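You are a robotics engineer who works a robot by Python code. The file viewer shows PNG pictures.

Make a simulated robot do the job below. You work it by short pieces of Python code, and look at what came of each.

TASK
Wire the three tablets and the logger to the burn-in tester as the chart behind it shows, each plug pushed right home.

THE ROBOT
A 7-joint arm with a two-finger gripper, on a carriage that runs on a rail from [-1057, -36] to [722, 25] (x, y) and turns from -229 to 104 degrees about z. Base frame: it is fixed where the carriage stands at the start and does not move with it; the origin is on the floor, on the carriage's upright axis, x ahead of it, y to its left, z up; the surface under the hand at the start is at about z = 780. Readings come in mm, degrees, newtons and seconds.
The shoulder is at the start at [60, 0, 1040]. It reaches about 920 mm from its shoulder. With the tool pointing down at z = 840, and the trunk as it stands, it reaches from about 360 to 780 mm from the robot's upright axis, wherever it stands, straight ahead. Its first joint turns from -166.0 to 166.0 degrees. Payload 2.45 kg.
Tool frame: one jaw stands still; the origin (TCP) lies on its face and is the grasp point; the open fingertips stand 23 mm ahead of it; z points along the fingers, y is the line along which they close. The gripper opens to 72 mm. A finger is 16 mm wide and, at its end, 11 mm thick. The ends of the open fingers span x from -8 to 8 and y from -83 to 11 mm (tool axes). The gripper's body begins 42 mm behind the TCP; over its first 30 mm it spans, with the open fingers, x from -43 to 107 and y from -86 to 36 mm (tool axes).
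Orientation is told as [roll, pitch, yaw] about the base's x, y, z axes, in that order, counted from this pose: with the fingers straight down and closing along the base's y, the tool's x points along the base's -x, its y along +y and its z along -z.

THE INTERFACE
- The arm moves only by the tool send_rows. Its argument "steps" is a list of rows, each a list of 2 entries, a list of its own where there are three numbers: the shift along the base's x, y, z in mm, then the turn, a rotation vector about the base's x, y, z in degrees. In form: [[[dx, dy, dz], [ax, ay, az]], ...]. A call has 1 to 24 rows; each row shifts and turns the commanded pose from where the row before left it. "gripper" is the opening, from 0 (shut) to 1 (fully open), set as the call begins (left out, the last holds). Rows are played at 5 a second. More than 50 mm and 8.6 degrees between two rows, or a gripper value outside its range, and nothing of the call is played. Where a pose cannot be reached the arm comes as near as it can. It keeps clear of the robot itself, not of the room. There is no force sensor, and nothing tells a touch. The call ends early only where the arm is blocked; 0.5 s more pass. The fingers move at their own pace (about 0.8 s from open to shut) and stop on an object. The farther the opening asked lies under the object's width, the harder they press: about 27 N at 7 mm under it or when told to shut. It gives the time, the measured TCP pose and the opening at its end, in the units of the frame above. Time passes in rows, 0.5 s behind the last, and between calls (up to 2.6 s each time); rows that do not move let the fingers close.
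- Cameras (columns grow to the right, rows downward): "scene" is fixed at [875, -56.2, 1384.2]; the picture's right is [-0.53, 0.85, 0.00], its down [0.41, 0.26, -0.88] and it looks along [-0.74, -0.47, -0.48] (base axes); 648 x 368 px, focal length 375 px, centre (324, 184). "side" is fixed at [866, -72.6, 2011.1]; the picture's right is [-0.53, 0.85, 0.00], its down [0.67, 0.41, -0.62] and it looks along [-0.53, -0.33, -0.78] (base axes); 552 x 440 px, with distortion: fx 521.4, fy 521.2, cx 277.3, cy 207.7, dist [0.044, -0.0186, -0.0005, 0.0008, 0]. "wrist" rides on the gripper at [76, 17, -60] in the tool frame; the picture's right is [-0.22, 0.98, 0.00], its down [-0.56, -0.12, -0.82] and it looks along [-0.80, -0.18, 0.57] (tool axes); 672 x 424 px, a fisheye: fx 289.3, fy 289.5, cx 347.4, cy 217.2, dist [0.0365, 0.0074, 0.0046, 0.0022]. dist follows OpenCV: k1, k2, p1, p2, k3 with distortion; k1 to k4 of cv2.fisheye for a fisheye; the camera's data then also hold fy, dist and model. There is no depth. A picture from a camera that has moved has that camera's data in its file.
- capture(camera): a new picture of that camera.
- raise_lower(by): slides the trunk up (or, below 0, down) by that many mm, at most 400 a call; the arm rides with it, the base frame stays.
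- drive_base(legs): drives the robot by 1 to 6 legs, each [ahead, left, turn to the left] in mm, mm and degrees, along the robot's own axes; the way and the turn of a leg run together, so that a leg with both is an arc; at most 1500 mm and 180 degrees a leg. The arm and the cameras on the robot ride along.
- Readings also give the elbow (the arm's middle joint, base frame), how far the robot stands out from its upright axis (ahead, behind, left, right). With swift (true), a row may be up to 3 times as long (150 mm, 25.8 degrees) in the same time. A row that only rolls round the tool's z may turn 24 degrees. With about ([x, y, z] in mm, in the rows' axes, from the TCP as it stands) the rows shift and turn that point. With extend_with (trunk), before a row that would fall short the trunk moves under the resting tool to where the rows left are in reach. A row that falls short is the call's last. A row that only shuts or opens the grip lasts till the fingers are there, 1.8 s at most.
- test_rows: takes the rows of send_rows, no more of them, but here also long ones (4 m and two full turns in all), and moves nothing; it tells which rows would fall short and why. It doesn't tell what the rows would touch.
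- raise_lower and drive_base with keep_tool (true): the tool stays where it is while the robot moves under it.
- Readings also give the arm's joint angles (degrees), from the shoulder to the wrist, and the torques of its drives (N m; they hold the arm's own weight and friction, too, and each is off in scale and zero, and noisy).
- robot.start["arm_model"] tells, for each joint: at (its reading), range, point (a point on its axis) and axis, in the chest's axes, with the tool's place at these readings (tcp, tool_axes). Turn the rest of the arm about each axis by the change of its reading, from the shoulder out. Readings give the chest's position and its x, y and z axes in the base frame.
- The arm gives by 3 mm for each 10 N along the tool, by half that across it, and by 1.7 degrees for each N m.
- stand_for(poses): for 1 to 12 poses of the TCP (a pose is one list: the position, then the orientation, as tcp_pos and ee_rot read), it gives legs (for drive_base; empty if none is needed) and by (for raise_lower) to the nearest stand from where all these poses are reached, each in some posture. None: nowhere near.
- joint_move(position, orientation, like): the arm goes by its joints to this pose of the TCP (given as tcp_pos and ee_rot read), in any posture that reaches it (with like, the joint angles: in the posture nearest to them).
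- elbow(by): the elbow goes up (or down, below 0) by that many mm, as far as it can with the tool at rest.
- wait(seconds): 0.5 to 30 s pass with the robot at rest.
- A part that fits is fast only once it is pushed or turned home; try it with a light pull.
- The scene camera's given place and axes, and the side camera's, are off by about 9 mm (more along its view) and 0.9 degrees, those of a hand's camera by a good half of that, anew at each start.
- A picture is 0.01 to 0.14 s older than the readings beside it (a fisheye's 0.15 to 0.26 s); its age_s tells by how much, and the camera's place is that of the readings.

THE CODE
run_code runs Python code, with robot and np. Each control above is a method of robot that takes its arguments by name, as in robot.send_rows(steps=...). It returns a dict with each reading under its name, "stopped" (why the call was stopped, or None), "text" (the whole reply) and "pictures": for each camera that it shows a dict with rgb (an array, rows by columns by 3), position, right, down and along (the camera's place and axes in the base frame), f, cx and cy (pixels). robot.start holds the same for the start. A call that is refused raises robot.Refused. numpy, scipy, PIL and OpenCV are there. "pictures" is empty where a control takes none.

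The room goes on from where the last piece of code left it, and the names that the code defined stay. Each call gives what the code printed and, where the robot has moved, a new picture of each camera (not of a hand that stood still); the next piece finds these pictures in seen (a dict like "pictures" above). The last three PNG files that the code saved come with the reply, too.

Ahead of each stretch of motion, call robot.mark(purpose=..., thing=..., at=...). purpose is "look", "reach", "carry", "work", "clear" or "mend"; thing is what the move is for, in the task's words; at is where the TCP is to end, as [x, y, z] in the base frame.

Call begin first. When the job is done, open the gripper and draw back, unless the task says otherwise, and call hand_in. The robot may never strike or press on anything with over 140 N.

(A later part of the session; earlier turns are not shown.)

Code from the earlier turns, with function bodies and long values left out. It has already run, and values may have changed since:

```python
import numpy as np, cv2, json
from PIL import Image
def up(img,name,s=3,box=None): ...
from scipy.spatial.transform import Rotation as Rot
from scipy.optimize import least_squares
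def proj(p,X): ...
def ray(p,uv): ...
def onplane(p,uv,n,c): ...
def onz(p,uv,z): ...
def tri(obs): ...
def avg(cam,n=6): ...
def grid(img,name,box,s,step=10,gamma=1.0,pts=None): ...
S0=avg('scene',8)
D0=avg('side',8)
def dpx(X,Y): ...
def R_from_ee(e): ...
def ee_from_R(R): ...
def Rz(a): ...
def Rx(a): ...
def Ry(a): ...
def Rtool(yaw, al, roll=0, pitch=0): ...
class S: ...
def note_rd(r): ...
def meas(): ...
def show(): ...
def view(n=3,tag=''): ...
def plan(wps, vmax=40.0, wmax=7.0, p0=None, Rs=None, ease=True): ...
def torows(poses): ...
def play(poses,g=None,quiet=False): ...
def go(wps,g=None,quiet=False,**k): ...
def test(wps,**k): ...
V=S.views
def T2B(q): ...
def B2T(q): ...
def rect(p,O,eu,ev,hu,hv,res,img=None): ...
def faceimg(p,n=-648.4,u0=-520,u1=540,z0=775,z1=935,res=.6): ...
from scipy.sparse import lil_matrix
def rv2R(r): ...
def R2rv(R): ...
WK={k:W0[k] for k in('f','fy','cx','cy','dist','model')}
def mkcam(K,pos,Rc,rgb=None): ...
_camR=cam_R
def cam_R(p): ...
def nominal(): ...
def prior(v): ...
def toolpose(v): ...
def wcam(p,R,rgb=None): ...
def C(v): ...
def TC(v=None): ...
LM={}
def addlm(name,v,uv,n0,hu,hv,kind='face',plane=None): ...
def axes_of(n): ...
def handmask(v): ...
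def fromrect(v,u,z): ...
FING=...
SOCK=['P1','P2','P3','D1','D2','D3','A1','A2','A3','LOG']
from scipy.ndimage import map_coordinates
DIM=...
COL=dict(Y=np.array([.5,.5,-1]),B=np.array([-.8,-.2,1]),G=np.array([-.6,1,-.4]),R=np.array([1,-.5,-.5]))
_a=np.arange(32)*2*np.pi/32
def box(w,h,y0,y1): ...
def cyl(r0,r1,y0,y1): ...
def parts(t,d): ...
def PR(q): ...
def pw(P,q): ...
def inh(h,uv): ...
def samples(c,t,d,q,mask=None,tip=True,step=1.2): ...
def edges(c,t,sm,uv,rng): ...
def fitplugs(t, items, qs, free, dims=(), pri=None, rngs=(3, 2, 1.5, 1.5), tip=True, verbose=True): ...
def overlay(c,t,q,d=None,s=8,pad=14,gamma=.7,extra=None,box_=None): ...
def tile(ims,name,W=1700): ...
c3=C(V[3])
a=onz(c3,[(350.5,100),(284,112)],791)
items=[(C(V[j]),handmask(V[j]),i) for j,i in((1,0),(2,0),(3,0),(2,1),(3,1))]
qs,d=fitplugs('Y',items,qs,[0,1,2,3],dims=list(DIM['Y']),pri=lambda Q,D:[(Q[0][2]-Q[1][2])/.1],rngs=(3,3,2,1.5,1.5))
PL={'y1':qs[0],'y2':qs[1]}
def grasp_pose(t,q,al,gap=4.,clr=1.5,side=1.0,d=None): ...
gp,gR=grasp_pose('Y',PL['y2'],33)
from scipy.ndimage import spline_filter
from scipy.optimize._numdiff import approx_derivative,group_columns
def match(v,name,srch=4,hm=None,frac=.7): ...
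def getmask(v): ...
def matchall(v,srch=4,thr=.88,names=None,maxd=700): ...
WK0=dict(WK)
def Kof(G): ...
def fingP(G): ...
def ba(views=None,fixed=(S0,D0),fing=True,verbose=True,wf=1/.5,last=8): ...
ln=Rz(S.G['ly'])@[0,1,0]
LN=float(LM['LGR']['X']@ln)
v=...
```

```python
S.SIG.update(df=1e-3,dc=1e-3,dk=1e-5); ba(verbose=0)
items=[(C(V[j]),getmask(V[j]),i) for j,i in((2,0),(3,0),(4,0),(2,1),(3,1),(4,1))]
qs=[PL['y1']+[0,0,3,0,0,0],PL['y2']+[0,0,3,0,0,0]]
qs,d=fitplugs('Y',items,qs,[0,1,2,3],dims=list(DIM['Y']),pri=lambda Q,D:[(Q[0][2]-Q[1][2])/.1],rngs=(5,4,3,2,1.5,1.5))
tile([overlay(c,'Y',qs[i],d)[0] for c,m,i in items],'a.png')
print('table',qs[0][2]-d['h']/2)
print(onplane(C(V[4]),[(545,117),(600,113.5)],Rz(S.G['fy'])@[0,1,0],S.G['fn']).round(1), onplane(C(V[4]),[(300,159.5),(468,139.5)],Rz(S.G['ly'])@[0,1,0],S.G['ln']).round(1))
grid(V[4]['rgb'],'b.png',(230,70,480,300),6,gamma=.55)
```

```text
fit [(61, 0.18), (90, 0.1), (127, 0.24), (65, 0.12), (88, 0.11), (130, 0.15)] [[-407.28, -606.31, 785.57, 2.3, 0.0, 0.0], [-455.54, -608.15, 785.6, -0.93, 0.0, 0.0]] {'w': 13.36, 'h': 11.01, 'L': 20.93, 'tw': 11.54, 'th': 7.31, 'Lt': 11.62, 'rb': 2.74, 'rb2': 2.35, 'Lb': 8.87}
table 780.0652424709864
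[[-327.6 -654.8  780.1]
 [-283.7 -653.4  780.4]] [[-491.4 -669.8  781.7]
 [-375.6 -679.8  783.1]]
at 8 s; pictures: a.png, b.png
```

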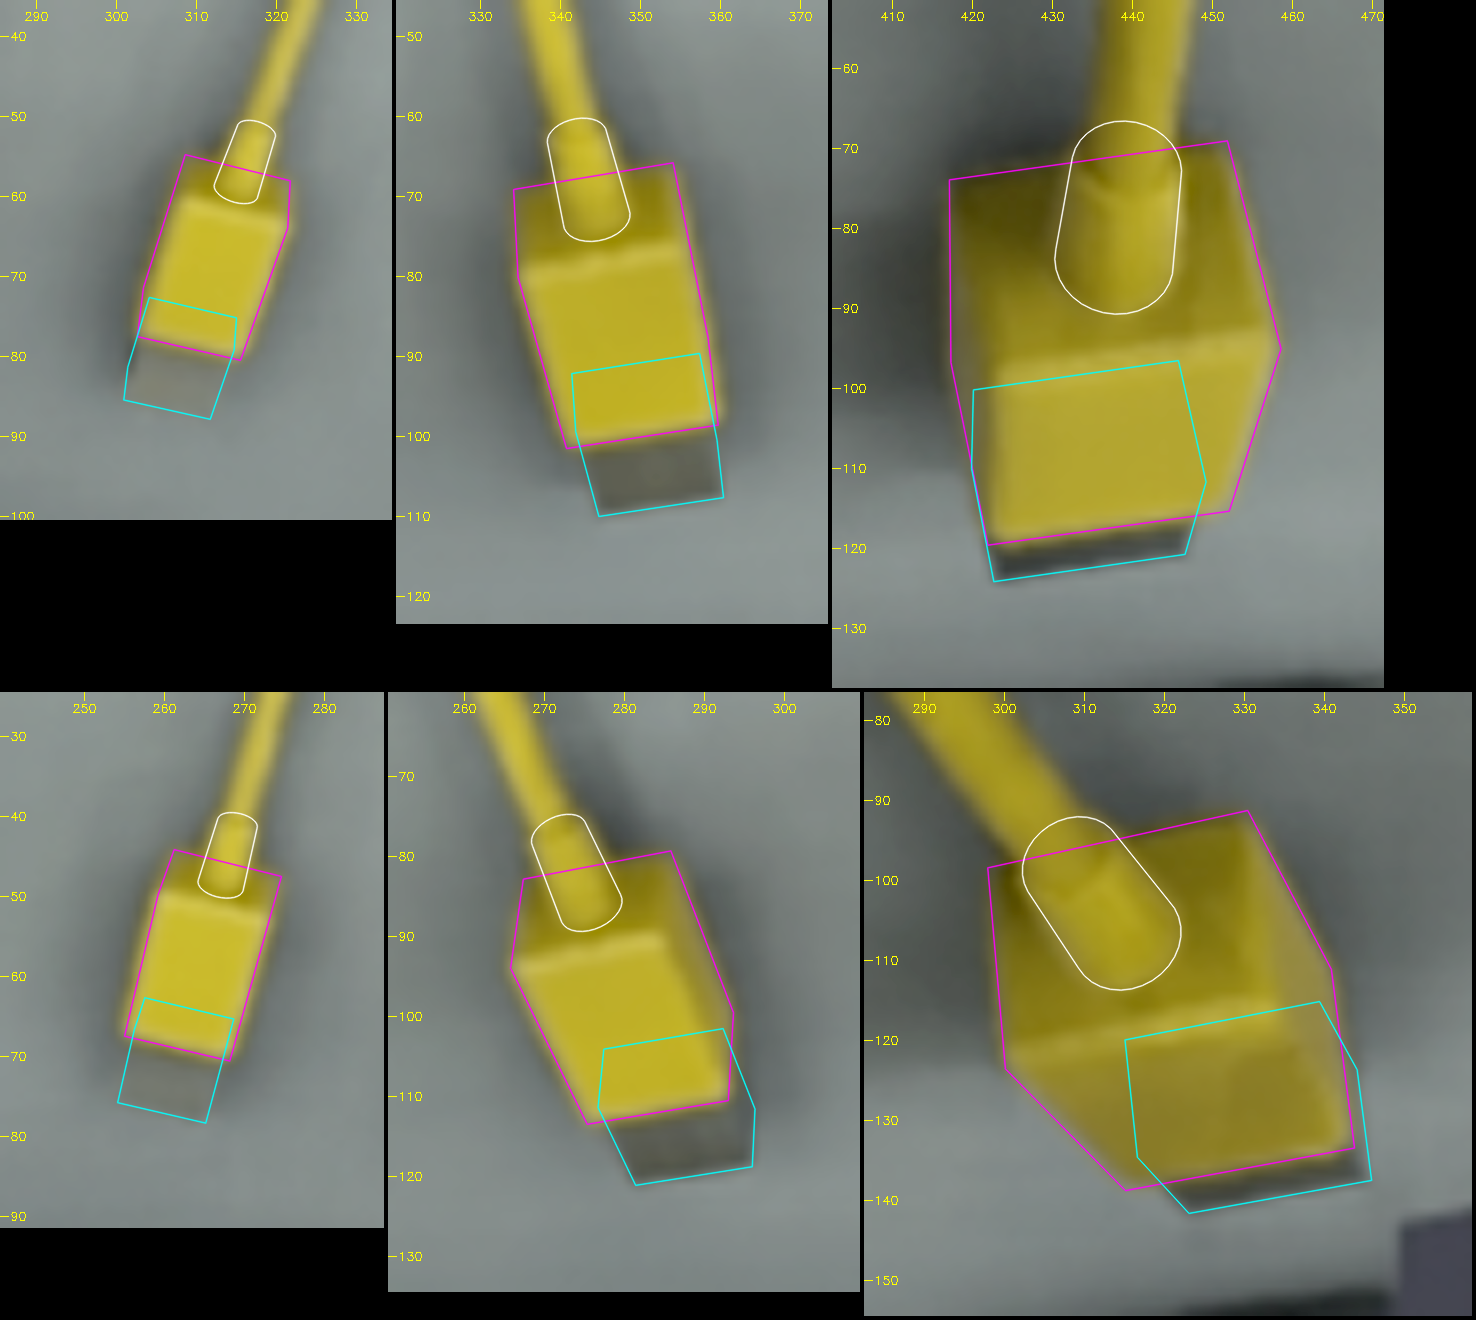

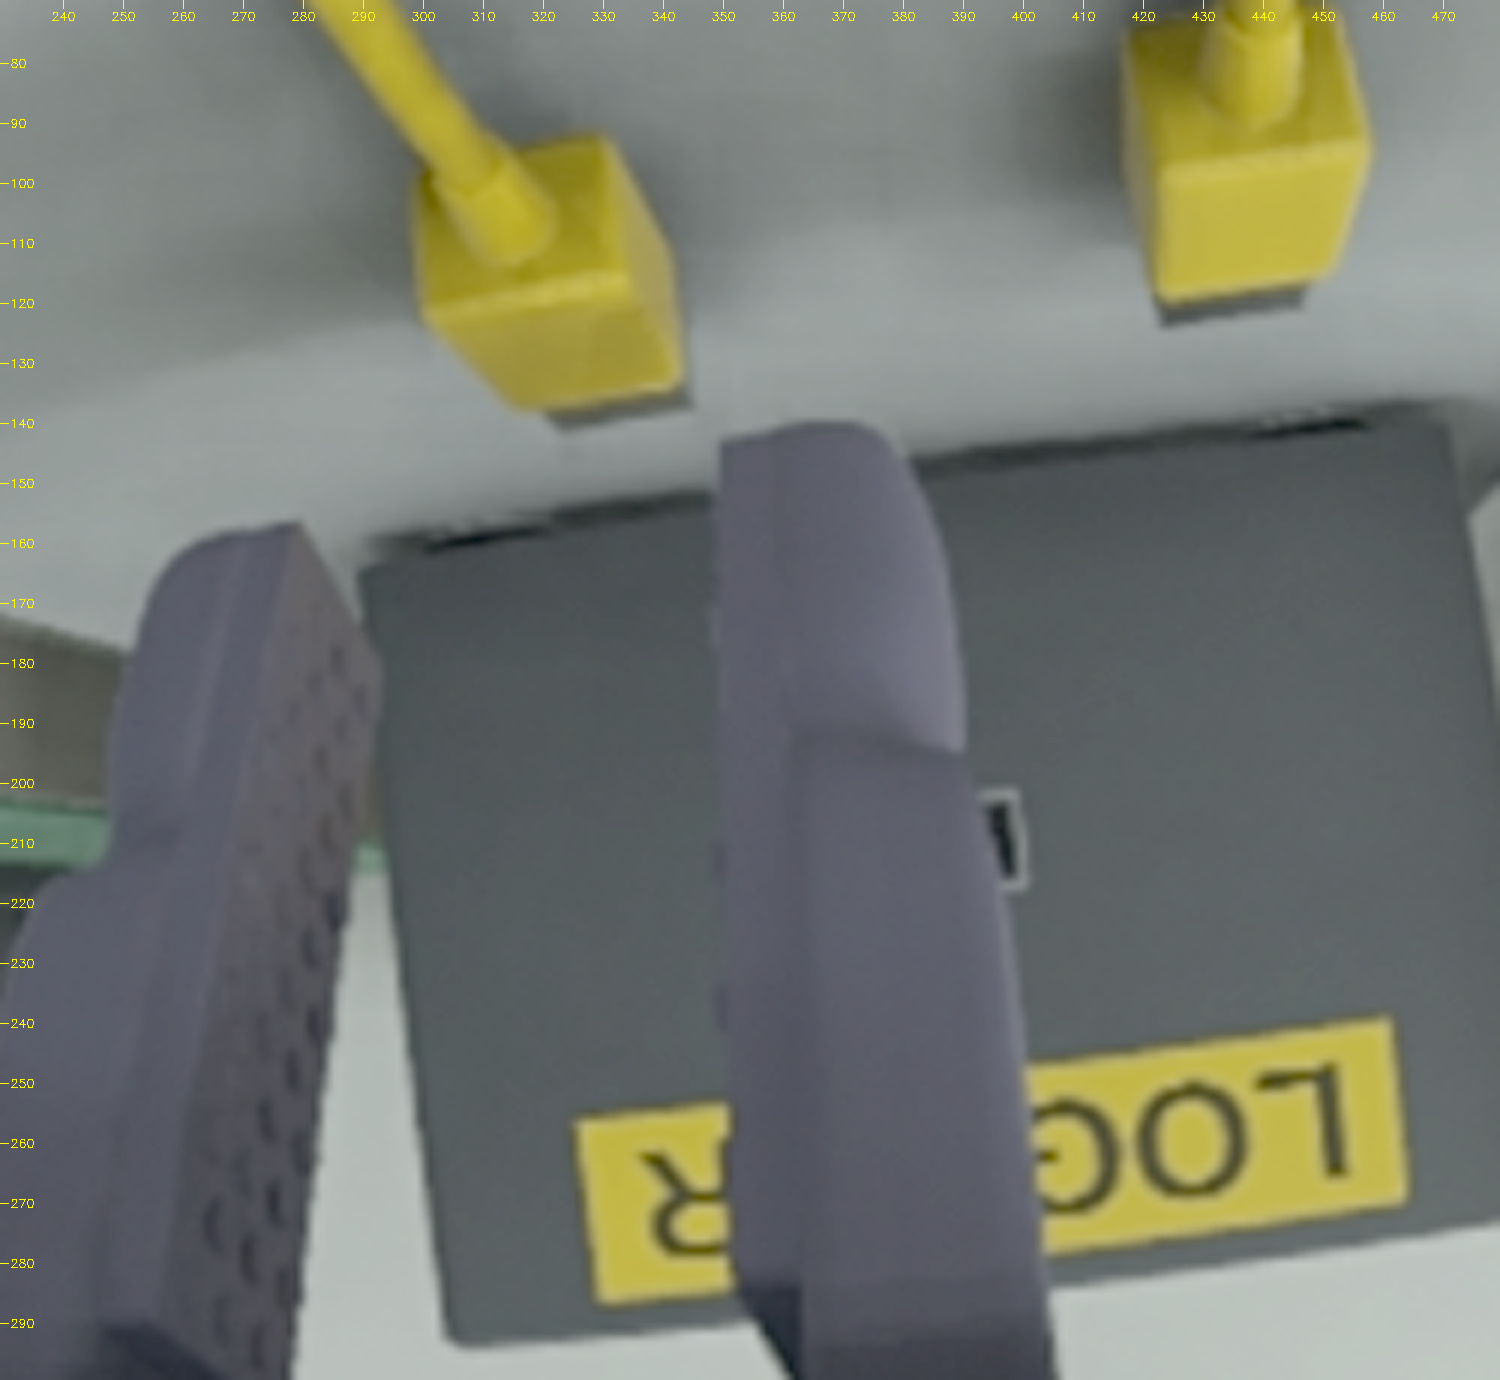

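```python
DIM['Y'].update(d); PL={'y1':qs[0],'y2':qs[1]}; S.ztab=780.1
def cmdfor(p,R,v=None):
    v=v or S.views[-1]; tp,tR=toolpose(v); cp,cR=v['cmd']
    return np.array(p)-tp+cp, cR@tR.T@R if False else (R@tR.T)@cR
def intool(q,v):
    tp,tR=toolpose(v); return tR.T@(q[:3]-tp), tR.T@PR(q)
def locate(v,srch=7,thr=.88,quiet=False,exp=None):
    # pose of one view from the fixed map
    if exp is not None: v['tp'],v['tR']=exp
    p0,R0_=prior(v)
    for s in (srch,2):
        matchall(v,s,thr); ks=list(v['obs'])
        if not ks: print('no landmarks'); return
        X=np.array([LM[k]['X'] for k in ks]); U=np.array([v['obs'][k] for k in ks]); tp,tR=toolpose(v); x=np.r_[tp-p0,R2rv(tR@R0_.T)]
        f=lambda x:np.r_[((proj(wcam(p0+x[:3],rv2R(x[3:])@R0_),X)-U)/.15).ravel(),x[:3]/1.2,x[3:]/.35]
        rob=np.r_[np.ones(2*len(ks)),np.zeros(6)]
        for it in range(12):
            r=f(x); J=approx_derivative(f,x,abs_step=1e-4,method='2-point'); w=1/np.sqrt(1+rob*(r/2)**2) if it<5 else 1/(1+rob*(r/2.5)**2)
            H=J.T@(J*w[:,None]); x=x-np.linalg.solve(H,J.T@(w*r))
        v['tp']=p0+x[:3]; v['tR']=rv2R(x[3:])@R0_
    e=f(x)[:-6]*.15; v['sd']=np.sqrt(np.diag(np.linalg.inv(H)))
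    if not quiet: print('loc',v['tag'],len(ks),'true',v['tp'].round(2),'-cmd',(v['tp']-v['cmd'][0]).round(2),R2rv(v['tR']@v['cmd'][1].T).round(2),'-read',x.round(2),'rms',np.sqrt((e**2).mean()).round(2),'sd',v['sd'][:3].round(2))
def expect():
    v=[u for u in S.views if 'tp' in u][-1]; return S.p+v['tp']-v['cmd'][0], S.R@v['cmd'][1].T@v['tR']
def look(tag,n=3,**k):
    e=expect(); v=view(n,tag); locate(v,exp=e,**k); return v
gp,gR=grasp_pose('Y',PL['y2'],33,gap=4,clr=1.8,side=1.3); print(gp,V[4]['tp'])
go([cmdfor(gp,gR)],vmax=15)
v=look('y2 at')
im,raw=overlay(C(v),'Y',PL['y2'],pad=40,s=7,gamma=.6); tile([im,raw],'a.png')
```

```text
[-447.18884455 -585.04526939  805.54610774] [-444.80700322 -582.11551149  825.36719641]
t 10.1 tcp [-449.2 -584.3  806.2] dev [-0.51 -0.35  0.18] [ 0.09 -0.17  0.18] w 26.1 stop None q [118.8, 58.2, -3.2, 92.8, 87.1, 21.1, -122.2] tq [-1.93, -22.36, -2.03, -6.52, 0.06, 0.03, 0.0]
loc y2 at 4 true [-448.89 -584.53  805.71] -cmd [-0.2  -0.59 -0.31] [ 0.03 -0.27  0.06] -read [-0.08  0.78 -0.51 -0.04 -0.1  -0.17] rms 0.01 sd [0.14 0.23 0.11]
at 10 s; pictures: scene, wrist, side, a.png
```

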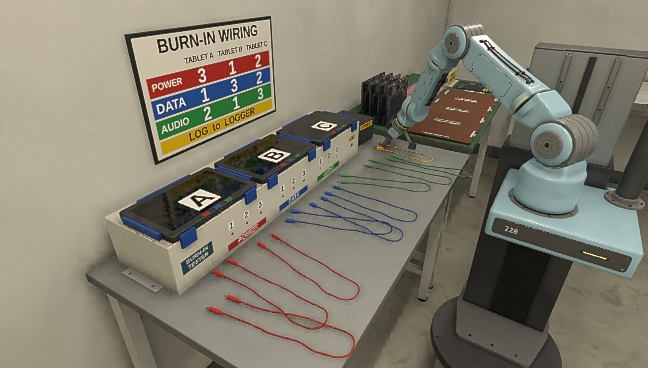

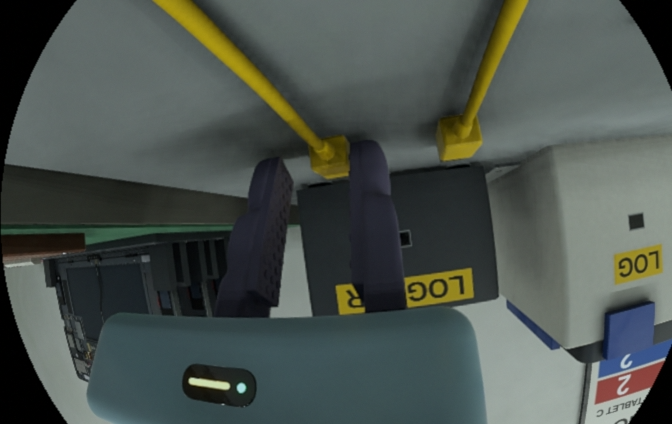

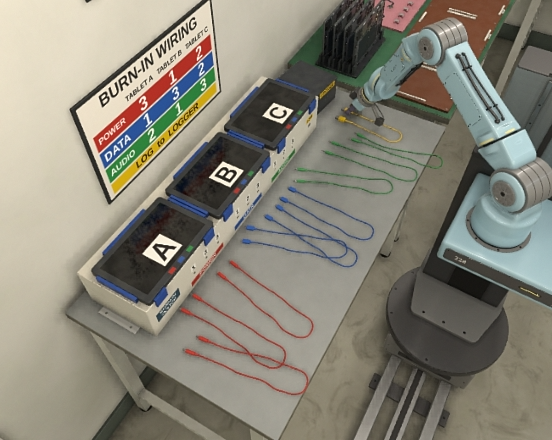

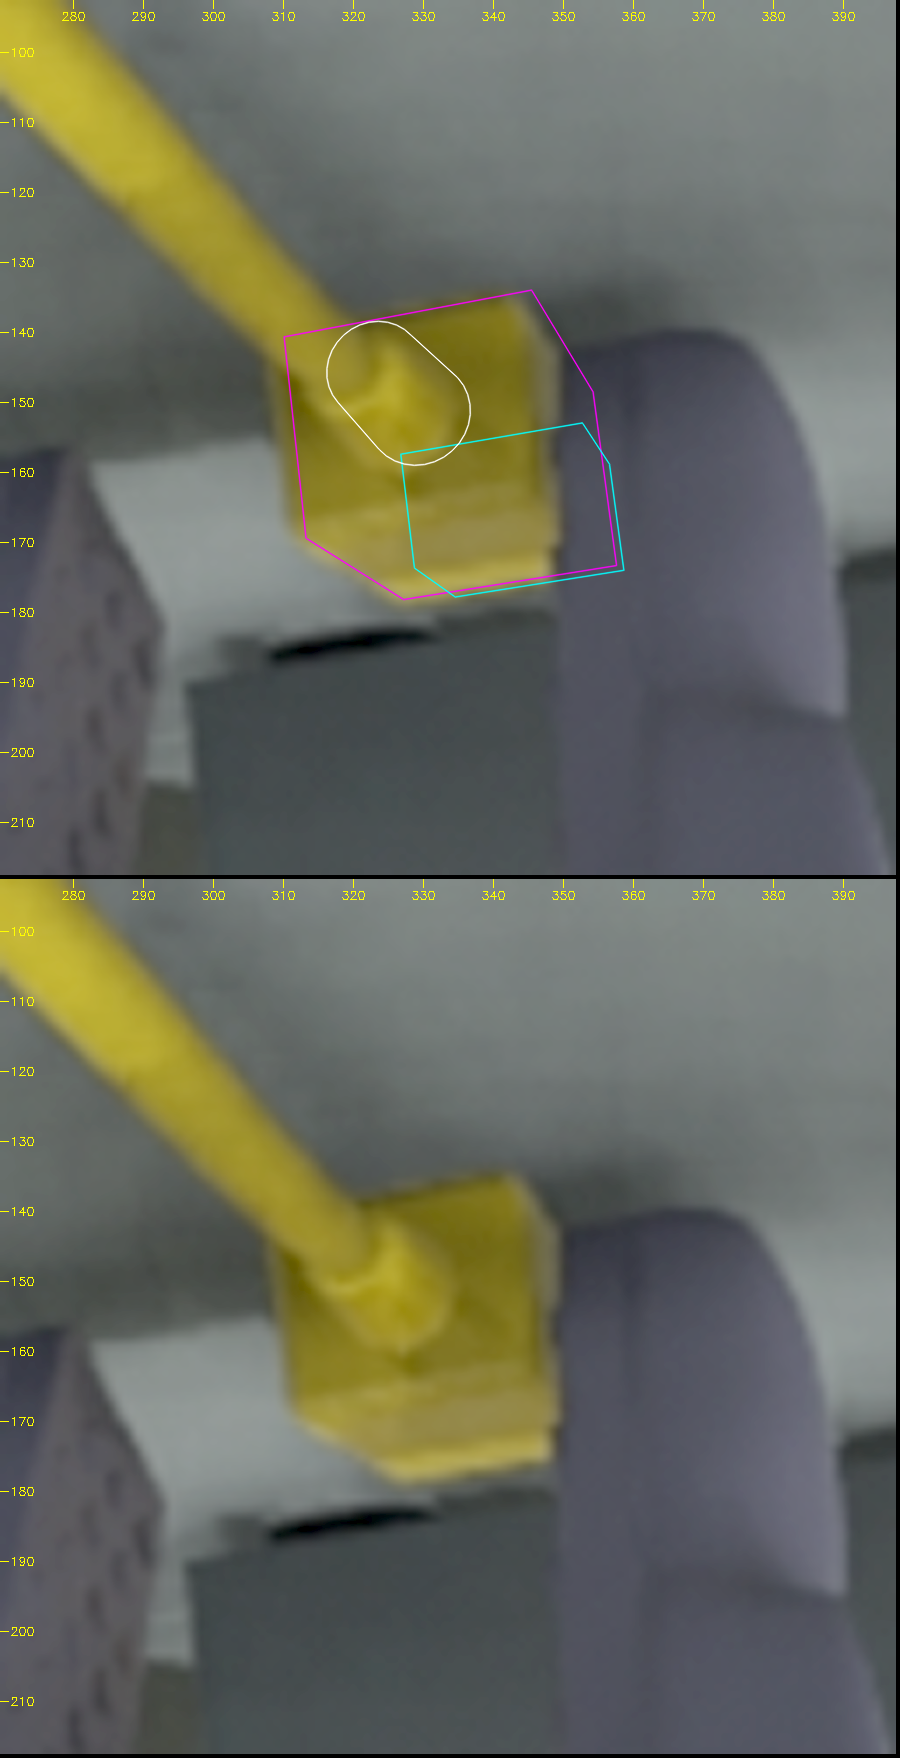

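```python
def hold(n=1,g=None,quiet=False): return play([(S.p.copy(),S.R.copy())]*n,g,quiet)
hold(1,0.0)
v=look('y2 shut')
def plugmask(v):
    m=np.zeros((424,672),np.uint8); pts=[[x,y,z] for x in(-8.3,8.3) for z in(23.5,-45) for y in(-.2,14)]
    cv2.fillConvexPoly(m,cv2.convexHull((proj(TC(),pts)*16).round().astype(np.int32)),1,8,4); return m
qs,d=fitplugs('Y',[(C(v),plugmask(v),0)],[PL['y2']],[0,1,2],pri=lambda Q,D:[(Q[0][1]-PL['y2'][1])/.4],tip=False)
print(intool(qs[0],v))
im,raw=overlay(C(v),'Y',qs[0],pad=25,s=8,gamma=.6); tile([im,raw],'a.png')
print(LM['LGR']['X'],S.G['ly'])
```

```text
t 10.8 tcp [-449.4 -584.1  806.3] dev [-0.71 -0.15  0.28] [-0.01 -0.25 -0.17] w 12.7 stop None q [118.7, 58.2, -3.2, 92.9, 87.8, 20.8, -122.3] tq [-1.26, -23.64, -1.9, -5.58, 0.17, 0.12, -0.18]
loc y2 shut 4 true [-448.79 -585.05  805.05] -cmd [-0.1  -1.1  -0.97] [ 0.04 -0.27 -0.43] -read [-0.05 -0.8  -0.62 -0.03 -0.08 -0.26] rms 0.01 sd [0.14 0.23 0.11]
fit [(57, 0.27)] [[-455.51, -607.54, 785.67, -0.93, 0.0, 0.0]] {}
(array([-8.34930587, -6.32904231, 28.5786709 ]), array([[ 4.93630829e-03,  8.37249235e-01, -5.46799187e-01],
       [ 9.99987629e-01, -3.79847955e-03,  3.21136749e-03],
       [ 6.11709446e-04, -5.46808275e-01, -8.37257628e-01]]))
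[-436.43721564 -674.64802521  824.66650443] -4.940126277673412
at 11 s; pictures: scene, wrist, side, a.png
```

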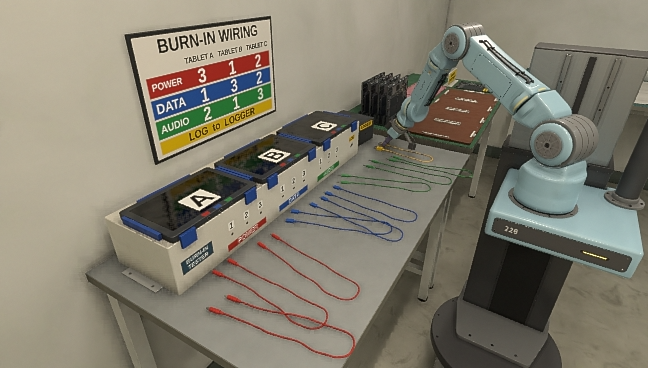

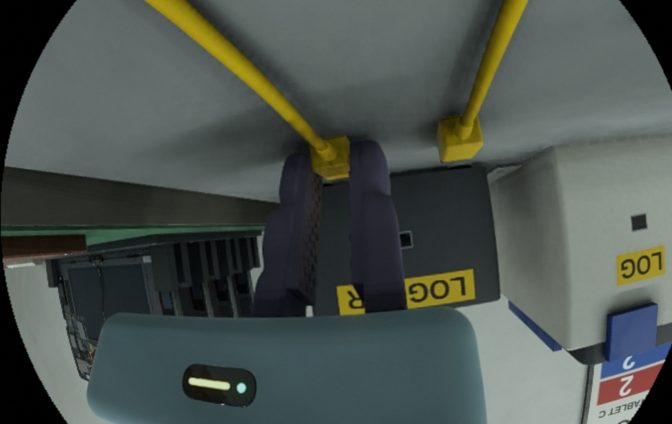

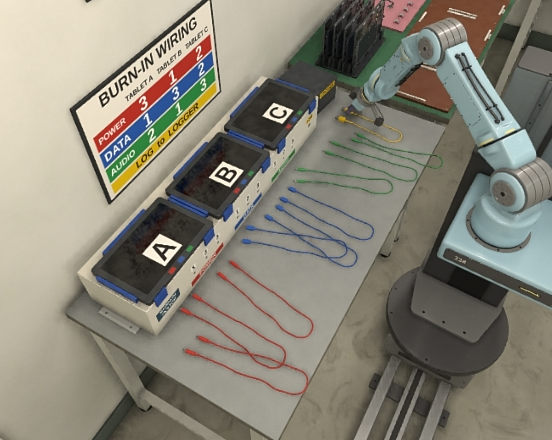

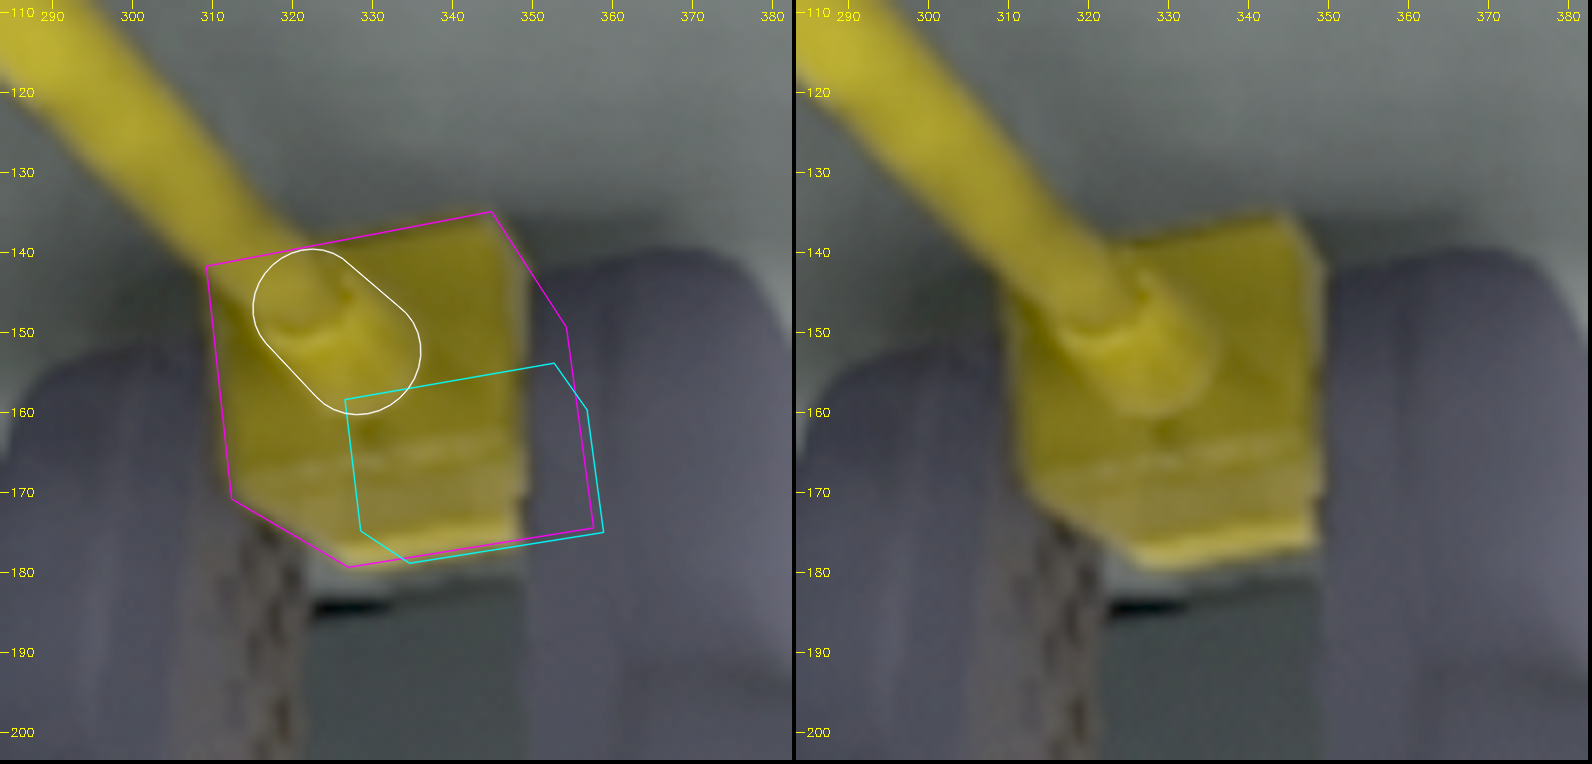

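```python
def handmask(v):
    if v.get('fixed'): return None
    m=np.zeros((424,672),np.uint8); w=v['rd']['grip_width']; tc=TC()
    cv2.fillPoly(m,[np.array([(346,141),(366,137),(379,140),(388,160),(393,190),(399,220),(405,270),(410,312),(360,312),(347,285)],np.int32)],1)
    pts=[[x,-w-d,z] for x in(-8.8,8.8) for z,dd in((24,10.5),(0,14),(-45,17)) for d in(-.5,dd)]
    cv2.fillConvexPoly(m,cv2.convexHull(proj(tc,pts).round().astype(np.int32)),1)
    cv2.fillPoly(m,[np.array([(84,424),(84,370),(100,310),(250,315),(440,303),(475,318),(492,424)],np.int32)],1)
    yy,xx=np.mgrid[:424,:672]; m[np.hypot(xx-347,yy-217)>338]=1
    h=v.get('held')
    if h:
        c=wcam(np.zeros(3),h['RL'])
        for P in parts(h['t'],DIM[h['t']]):
            k=np.zeros_like(m); cv2.fillConvexPoly(k,cv2.convexHull(proj(c,pw(P,h['q'])).round().astype(np.int32)),1); m|=cv2.dilate(k,np.ones((5,5),np.uint8))
    return m
for v in V: v.pop('hm',None)
S.held=None
_view=view
def view(n=3,tag=''):
    v=_view(n,tag); v['held']=None if S.held is None else dict(S.held); return v
def symcenter(v,name,hu=None,hv=None,res=.1):
    L=LM[name]; c=C(v); eu,ev=axes_of(L['nrm']); X=onplane(c,v['obs'].get(name,proj(c,L['X'])[0]),L['nrm'],L['X']@L['nrm'])[0]
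    g=v['rgb'].astype(np.float32).mean(2); hu=hu or L['hu']-1; hv=hv or L['hv']-1
    def f(x):
        im,_=rect(c,X+x[0]*eu+x[1]*ev,eu,ev,hu,hv,res,g); im=cv2.GaussianBlur(im,(0,0),2); d=im-im[::-1,::-1]
        a,b=np.meshgrid(np.linspace(-1,1,d.shape[1]),np.linspace(-1,1,d.shape[0])); d=d-a*(d*a).sum()/(a*a).sum()-b*(d*b).sum()/(b*b).sum(); return d.ravel()
    x=np.zeros(2)
    for it in range(8):
        J=np.c_[(f(x+[.15,0])-f(x-[.15,0]))/.3,(f(x+[0,.15])-f(x-[0,.15]))/.3]; x-=np.linalg.lstsq(J,f(x),rcond=None)[0]
    return X+x[0]*eu+x[1]*ev,x
def recenter(name,v):
    X,x=symcenter(v,name); L=LM[name]; L['ref']=v; L['uv']=proj(C(v),X)[0]; L['X']=X
    for u in S.views+[S0,D0]:
        if 'obs' in u: matchall(u,2,names=[name])
    return x.round(2)
def sockimg(v,name,h=14,res=.05,gamma=.6):
    L=LM[name]; eu,ev=axes_of(L['nrm']); im,_=rect(C(v),L['X'],-eu,-ev,h,h,res); im=np.ascontiguousarray((255*(im/255.)**gamma).astype(np.uint8)); n=im.shape[0]; c=n//2
    for k in range(-h,h+1):
        X=int(round(c+k/res)); l=14 if k%5==0 else 6
        cv2.line(im,(X,0),(X,l),(255,255,0)); cv2.line(im,(0,X),(l,X),(255,255,0))
    cv2.drawMarker(im,(c,c),(255,0,255),cv2.MARKER_CROSS,15,1); return im
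for v in V[4:]: print(matchall(v,2))
print(recenter('LGR',V[3]),recenter('LOG',V[4]),[recenter(k,V[3]) for k in('A3','A2','Cg','Cb')])
ba()
tile([sockimg(V[j],'LGR') for j in(2,3,6)]+[sockimg(V[j],'LOG') for j in(3,4,6)]+[sockimg(V[3],k) for k in('A3','Cg','Cb')],'a.png')
```

```text
{'LOG': ([0.0, -0.0], 1.0), 'lLOG': ([0.0, 0.0], 0.99), 'lR': ([0.0, 0.0], 0.99), 'c2': ([0.0, -0.0], 1.0), 'cP2': ([0.0, -0.0], 0.99)}
{'LOG': ([0.0, -0.0], 1.0), 'lLOG': ([-0.0, 0.0], 0.99), 'cP2': ([0.0, -0.0], 0.99), 'lLO': ([0.0, -0.0], 0.99)}
{'LOG': ([0.0, -0.0], 1.0), 'lLOG': ([0.0, 0.0], 0.99), 'cP2': ([0.0, -0.0], 0.99), 'lLO': ([-0.0, 0.0], 0.99)}
[ 0.01 -0.38] [-0.06  0.04] [array([-0.05,  0.18]), array([0.06, 0.06]), array([0.13, 0.19]), array([ 0.05, -0.05])]
0 start 29 d [-0.35 -0.25  0.23 -0.03  0.04 -0.14] rms 0.04 max 0.08
1 after drive 18 d [ 0.17 -0.57 -0.33 -0.08 -0.03 -0.09] rms 0.06 max 0.12
2 y way1 28 d [-0.05  0.35 -0.24 -0.02  0.03 -0.28] rms 0.05 max 0.14
3 y way2 19 d [-0.5   0.35  1.95 -0.22  0.04  0.67] rms 0.03 max 0.11
4 y2 pre 7 d [ 0.83  0.1  -1.11  0.29 -0.07 -0.03] rms 0.02 max 0.07
5 y2 at 4 d [-0.04  0.72 -0.19 -0.02 -0.09 -0.09] rms 0.02 max 0.04
6 y2 shut 4 d [-0.02 -0.76 -0.31 -0.01 -0.07 -0.2 ] rms 0.02 max 0.02
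cost 72.9 X [ 76.01  14.92 -59.91] [-0.34  0.04 -0.1 ] sd [0.36 0.28 0.49 0.1  0.11 0.15]
{'fy': (1.84, 0.16), 'fn': (-643.76, 1.39), 'tabn': (-644.81, 1.41), 'ly': (-4.92, 0.38), 'ln': (-709.33, 2.67), 'cn': (-893.74, 1.63), 'zs': (834.85, 0.58), 'zt': (917.66, 0.52), 'ztop': (925.93, 0.56), 'zb': (-31.67, 0.35), 'hx': (7.39, 0.1), 'py': (0.9, 0.13), 'zf': (22.77, 0.2), 'df': (-0.0, 0.0), 'dcx': (0.0, 0.0), 'dcy': (-0.0, 0.0), 'dk': (0.0, 0.0)}
at 11 s; pictures: a.png
```

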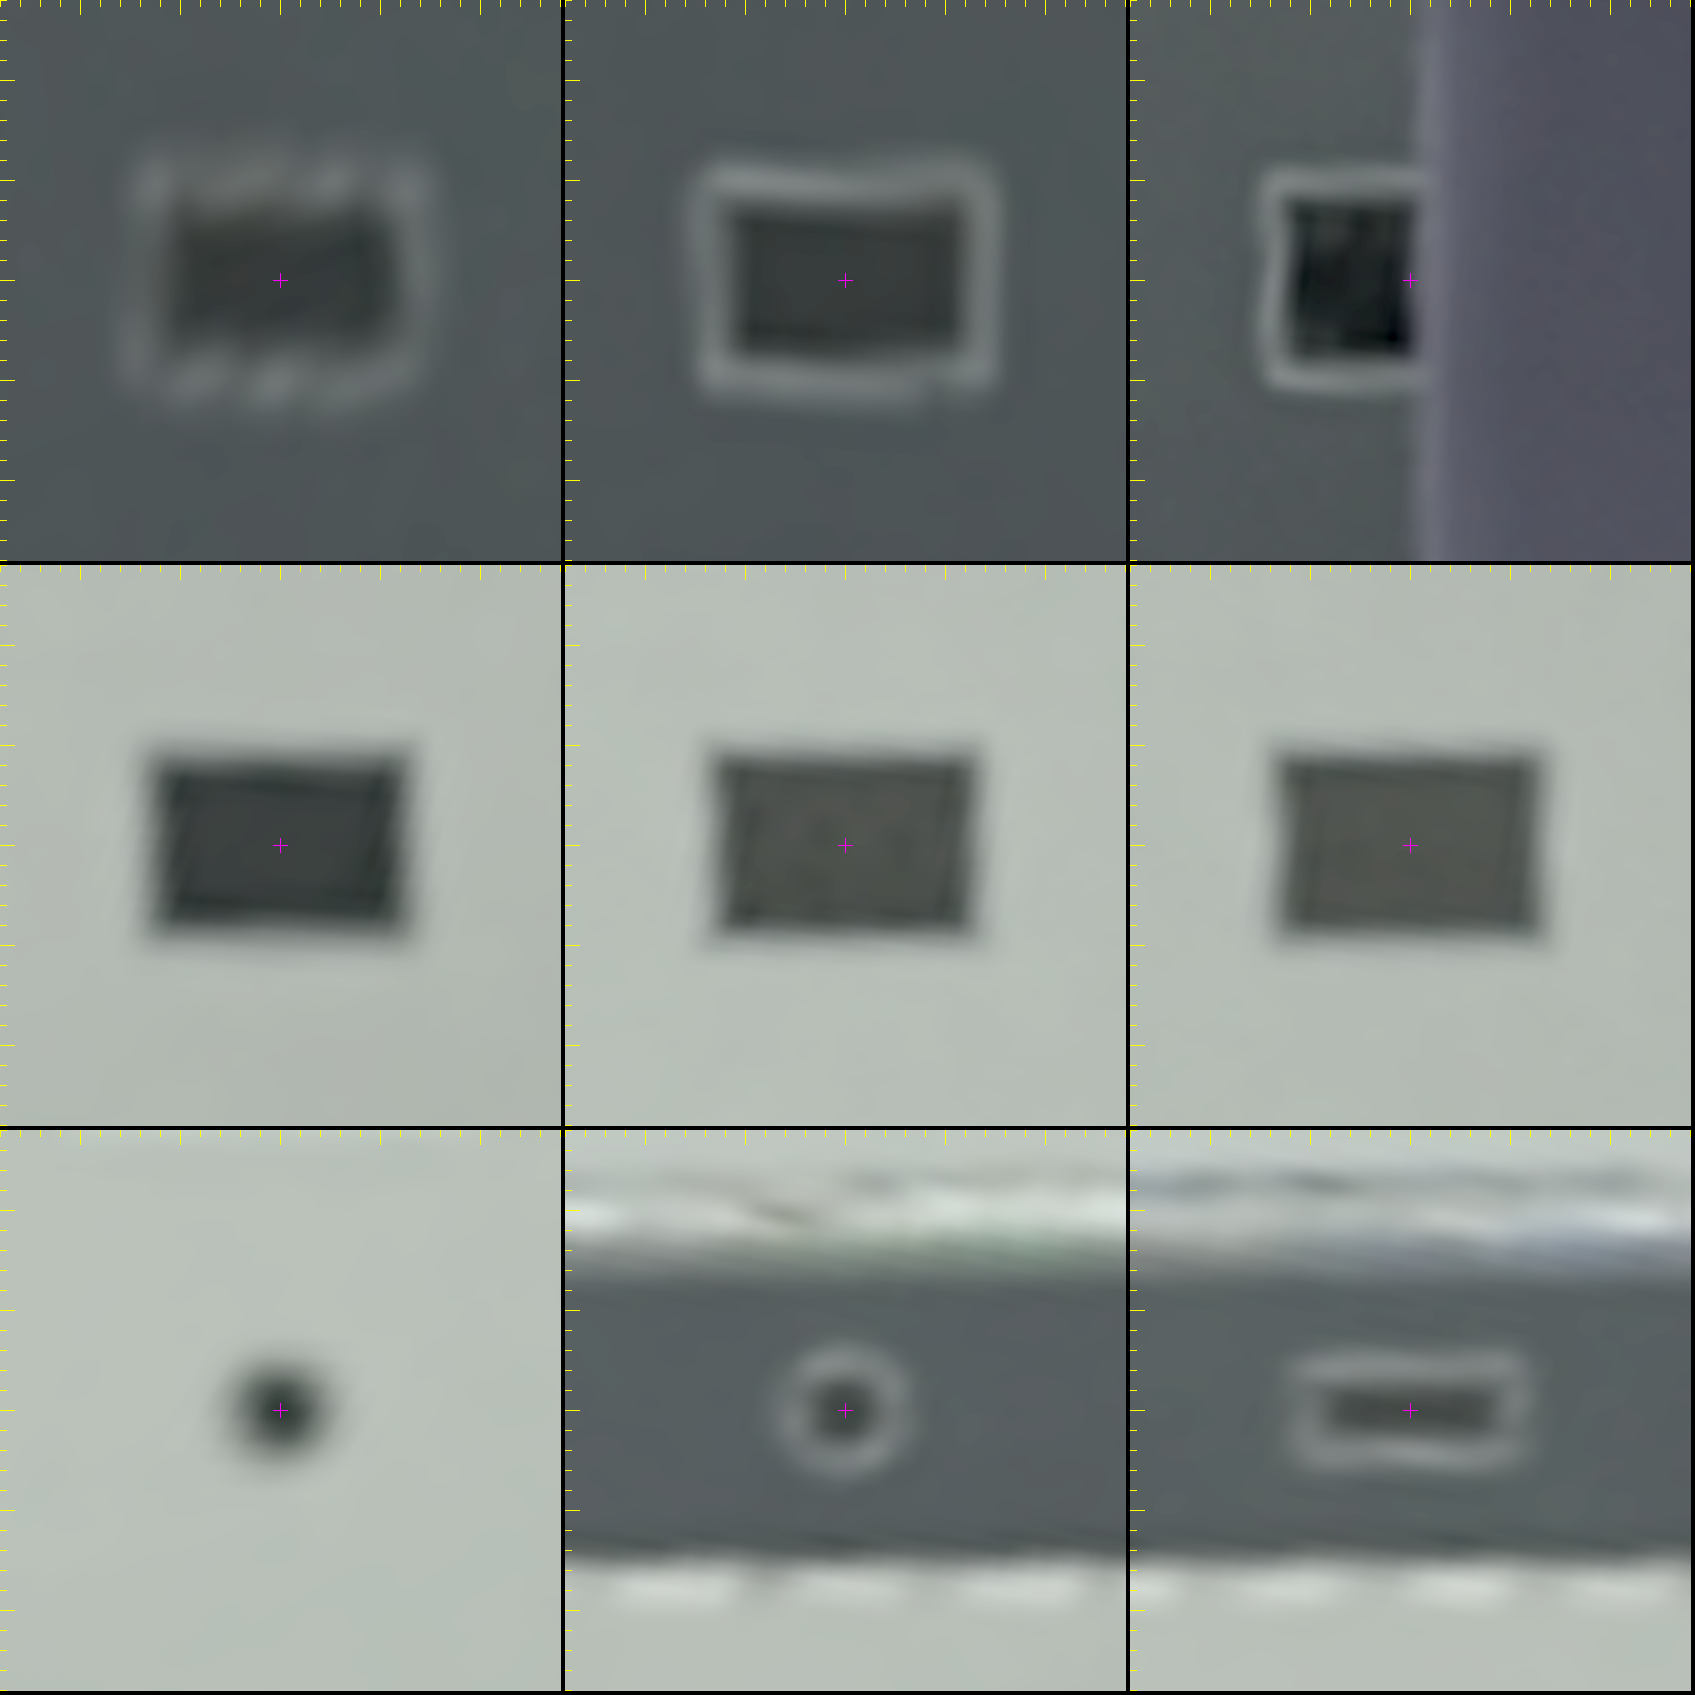

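```python
def sethold(t,qw,v,al):
    RL=Rtool(0,al); p,R=intool(qw,v); p=RL@p; e=Rot.from_matrix(RL@R).as_euler('ZXY',degrees=True)
    S.held=dict(t=t,RL=RL,al=al,q=np.r_[p,0,e[1],0]); print('held',S.held['q'].round(2),e.round(2))
def fithold(v,free=(0,2),tip=False,sig=None,rngs=(2.5,1.5,1.5),show=None,upd=True):
    h=S.held; c=wcam(np.zeros(3),h['RL'],v['rgb']); q0=h['q'].copy(); sig=np.array(sig or [1,.3,1,1,1,1.])
    qs,_=fitplugs(h['t'],[(c,plugmask(v),0)],[q0],free,pri=lambda Q,D:(Q[0]-q0)/sig,tip=tip,rngs=rngs)
    if upd: h['q']=qs[0]; v['held']=dict(h)
    if show: tile(list(overlay(c,h['t'],qs[0],pad=16,s=9,gamma=.6)),show)
    return qs[0]
def syaw(name): return S.G['ly'] if LM[name]['kind']=='logger' else S.G['fy']
def target(name,dist,off=(0,0)):
    h=S.held; Rw=Rz(syaw(name)); M=Rw@PR(h['q']).T
    return LM[name]['X']+Rw@np.array([off[0],dist,off[1]])-M@h['q'][:3], M@h['RL']
def where(name,v):
    h=S.held; tp,tR=toolpose(v); M=tR@h['RL'].T; Rw=Rz(syaw(name)); Lt=DIM[h['t']]['Lt']
    sh,tip=(tp+pw(np.array([[0,0,0],[0,-Lt,0.]]),h['q'])@M.T-LM[name]['X'])@Rw
    e=Rot.from_matrix(Rw.T@M@PR(h['q'])).as_euler('ZXY',degrees=True)
    print('   tip',tip.round(2),'shoulder',sh.round(2),'yaw,pitch,roll',e.round(2)); return tip,sh,e
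v=V[6]; qs,d=fitplugs('Y',[(C(v),plugmask(v),0)],[PL['y2']+[0,0,.35,0,0,0]],[0,2],tip=False)
sethold('Y',qs[0],v,33); fithold(v)
p,R=cmdfor(*target('LGR',DIM['Y']['Lt']+10))
robot.mark(purpose='carry',thing='yellow plug to the logger',at=p.round().tolist())
go([(S.p+[2,0,28],S.R),(p,R)],vmax=22)
v=look('y2 10'); fithold(v,show='a.png'); where('LGR',v)
```

```text
fit [(57, 0.25)] [[-455.65, -608.15, 785.79, -0.93, 0.0, 0.0]] {}
held [ -6.51 -23.22 -19.6    0.     0.12   0.  ] [0.15 0.12 0.17]
fit [(57, 0.24)] [[-6.56, -23.22, -19.61, 0.0, 0.12, 0.0]] {}
t 12.1 tcp [-425.7 -627.4  844.2] dev [ 0.15  1.82 -0.61] [-0.11  0.   -0.31] w 12.7 stop None q [109.8, 56.5, -10.2, 88.0, 75.4, 21.3, -98.6] tq [-0.53, -23.14, -2.59, -6.32, 0.26, -0.18, -0.12]
loc y2 10 1 true [-428.27 -627.75  842.48] -cmd [-2.42  1.47 -2.33] [ 0.06  0.04 -0.43] -read [-2.49 -0.07 -1.93  0.14  0.   -0.18] rms 0.02 sd [0.31 1.2  0.33]
fit [(58, 0.08)] [[-6.55, -23.22, -19.93, 0.0, 0.12, 0.0]] {}
   tip [-2.69 12.32 -1.94] shoulder [-2.68 23.94 -1.94] yaw,pitch,roll [-0.07 -0.01  0.31]
at 12 s; pictures: scene, wrist, side, a.png
```

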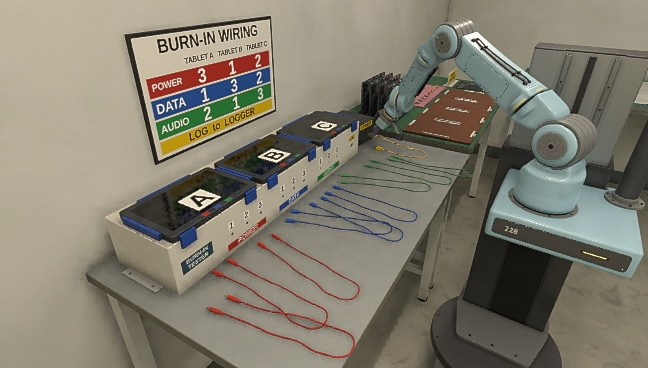

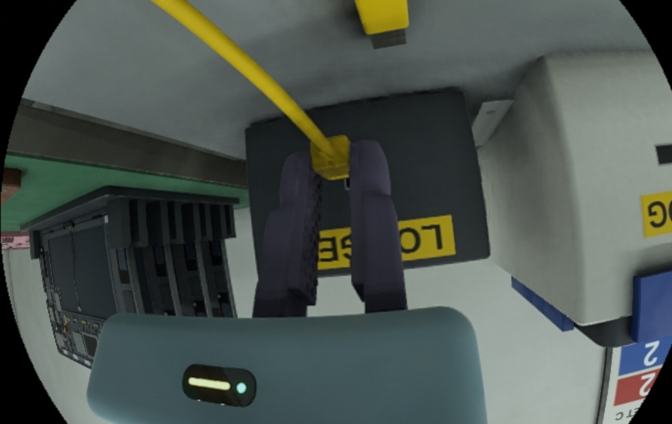

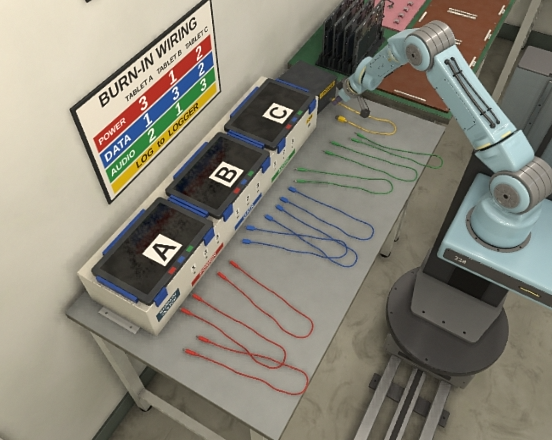

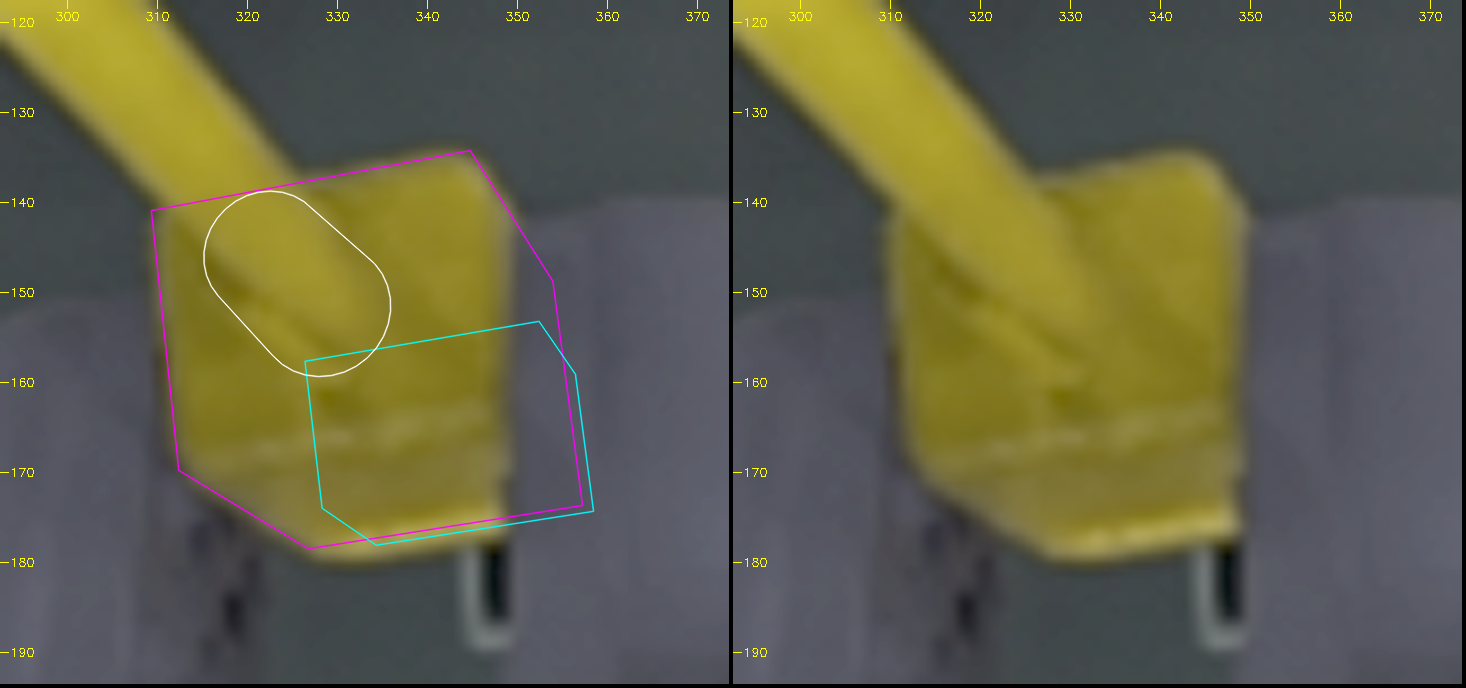

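```python
ln=Rz(S.G['ly'])@[0,1,0]; LN=S.G['ln']; v=V[7]
for k,uv,hu,hv in [('lL',(445,236),9,11),('lE',(328,254),5,11),('lc1',(461,92),5,5),('lc2',(246,128),4,4),('lc3',(489,257),5,5)]: addlm(k,v,uv,LN,hu,hv,'logger',ln)
addlm('lc4',V[4],(304,293),LN,4,4,'logger',ln)
addlm('lG',V[4],(613,240),S.G['fn'],9,12); addlm('clip1',V[4],(600,286),S.G['fn']+5,6,6,'free'); 
for k,uv in (('rack1',(133,200)),):
    pass
for it in range(2):
    for u in V[3:]: 
        o=matchall(u,3)
        if it: print(u['tag'],o)
    ba(verbose=it)
where('LGR',v)
L=LM['LGR']; eu,ev=axes_of(L['nrm'])
sq=lambda a,b:np.array([L['X']+i*a*eu+j*b*ev for i,j in((-1,-1),(1,-1),(1,1),(-1,1))])
tp,tR=toolpose(v); h=S.held; M=tR@h['RL'].T; qw=np.r_[tp+M@h['q'][:3],Rot.from_matrix(M@PR(h['q'])).as_euler('ZXY',degrees=True)]
tile(list(overlay(C(v),'Y',qw,pad=20,s=9,gamma=.6,extra=[sq(6.45,4.55)])),'a.png')
```

```text
y way2 {'LOG': ([0.0, -0.0], 1.0), 'lRe': ([0.1, -0.1], 0.99), 'lE': ([-0.2, -0.3], 0.96), 'lc1': ([0.4, 1.1], 0.96), 'lc2': ([-0.0, 0.6], 0.97), 'lc3': ([0.6, 0.1], 0.92), 'lc4': ([-0.1, 1.8], 0.95), 'lG': ([-0.0, 0.0], 0.99)}
y2 pre {'lLOG': ([-0.0, 0.0], 0.99), 'lR': ([-0.0, 0.1], 0.99), 'c2': ([-0.0, 0.0], 1.0), 'cP2': ([0.0, 0.0], 0.99), 'lL': ([-0.0, 0.0], 0.99), 'lc1': ([-0.0, 0.0], 0.96), 'lc3': ([-0.0, 0.0], 0.98)}
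y2 at {'LOG': ([0.0, 0.0], 1.0), 'lLOG': ([-0.0, 0.0], 0.99), 'cP2': ([0.0, 0.0], 0.99), 'lLO': ([0.0, -0.0], 0.99), 'lL': ([0.1, 0.1], 0.99), 'lc1': ([-0.6, 0.1], 0.92), 'lc3': ([-0.0, -0.0], 0.98), 'lG': ([-0.0, -0.0], 1.0), 'clip1': ([-0.1, -0.0], 0.99)}
y2 shut {'LOG': ([0.0, -0.0], 1.0), 'lLOG': ([0.0, -0.0], 0.99), 'cP2': ([-0.0, -0.0], 0.99), 'lLO': ([-0.0, -0.0], 0.99), 'lL': ([0.1, 0.1], 0.99), 'lc1': ([-0.2, -0.5], 0.92), 'lc3': ([-0.2, 0.1], 0.98), 'lG': ([0.0, -0.0], 1.0), 'clip1': ([-0.0, 0.1], 0.98)}
y2 10 {'lLO': ([0.2, 0.1], 0.98), 'lG': ([-2.3, 0.3], 0.99), 'clip1': ([-2.2, -0.8], 0.99)}
0 start 29 d [-0.21 -0.23  0.46 -0.07 -0.04 -0.12] rms 0.04 max 0.08
1 after drive 18 d [ 0.34 -0.79 -0.2  -0.19 -0.06 -0.11] rms 0.06 max 0.14
2 y way1 28 d [ 0.19 -0.15 -0.03 -0.06  0.04 -0.29] rms 0.06 max 0.14
3 y way2 25 d [-0.19 -0.28  2.29 -0.16  0.05  0.66] rms 0.33 max 1.8
4 y2 pre 13 d [ 1.38 -0.42 -0.81  0.28 -0.06 -0.13] rms 0.07 max 0.21
5 y2 at 9 d [ 0.54  0.23  0.06 -0.01 -0.11 -0.19] rms 0.12 max 0.44
6 y2 shut 9 d [ 0.62 -1.48  0.   -0.02 -0.07 -0.29] rms 0.09 max 0.23
7 y2 10 8 d [-2.65  3.03 -1.81  0.05  0.01  0.58] rms 0.11 max 0.21
cost 190.9 X [ 76.24  14.64 -60.09] [-0.39  0.05 -0.3 ] sd [0.35 0.28 0.48 0.09 0.11 0.14]
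{'fy': (2.01, 0.16), 'fn': (-643.07, 1.36), 'tabn': (-644.08, 1.4), 'ly': (-5.51, 0.27), 'ln': (-714.07, 1.88), 'cn': (-893.65, 1.61), 'zs': (835.03, 0.55), 'zt': (917.96, 0.49), 'ztop': (926.25, 0.53), 'zb': (-31.76, 0.34), 'hx': (7.41, 0.1), 'py': (0.88, 0.13), 'zf': (22.73, 0.2), 'df': (0.0, 0.0), 'dcx': (0.0, 0.0), 'dcy': (-0.0, 0.0), 'dk': (0.0, 0.0)}
   tip [-3.61 15.99 -1.85] shoulder [-3.88 27.61 -1.87] yaw,pitch,roll [ 1.28 -0.1   0.3 ]
at 12 s; pictures: a.png
```

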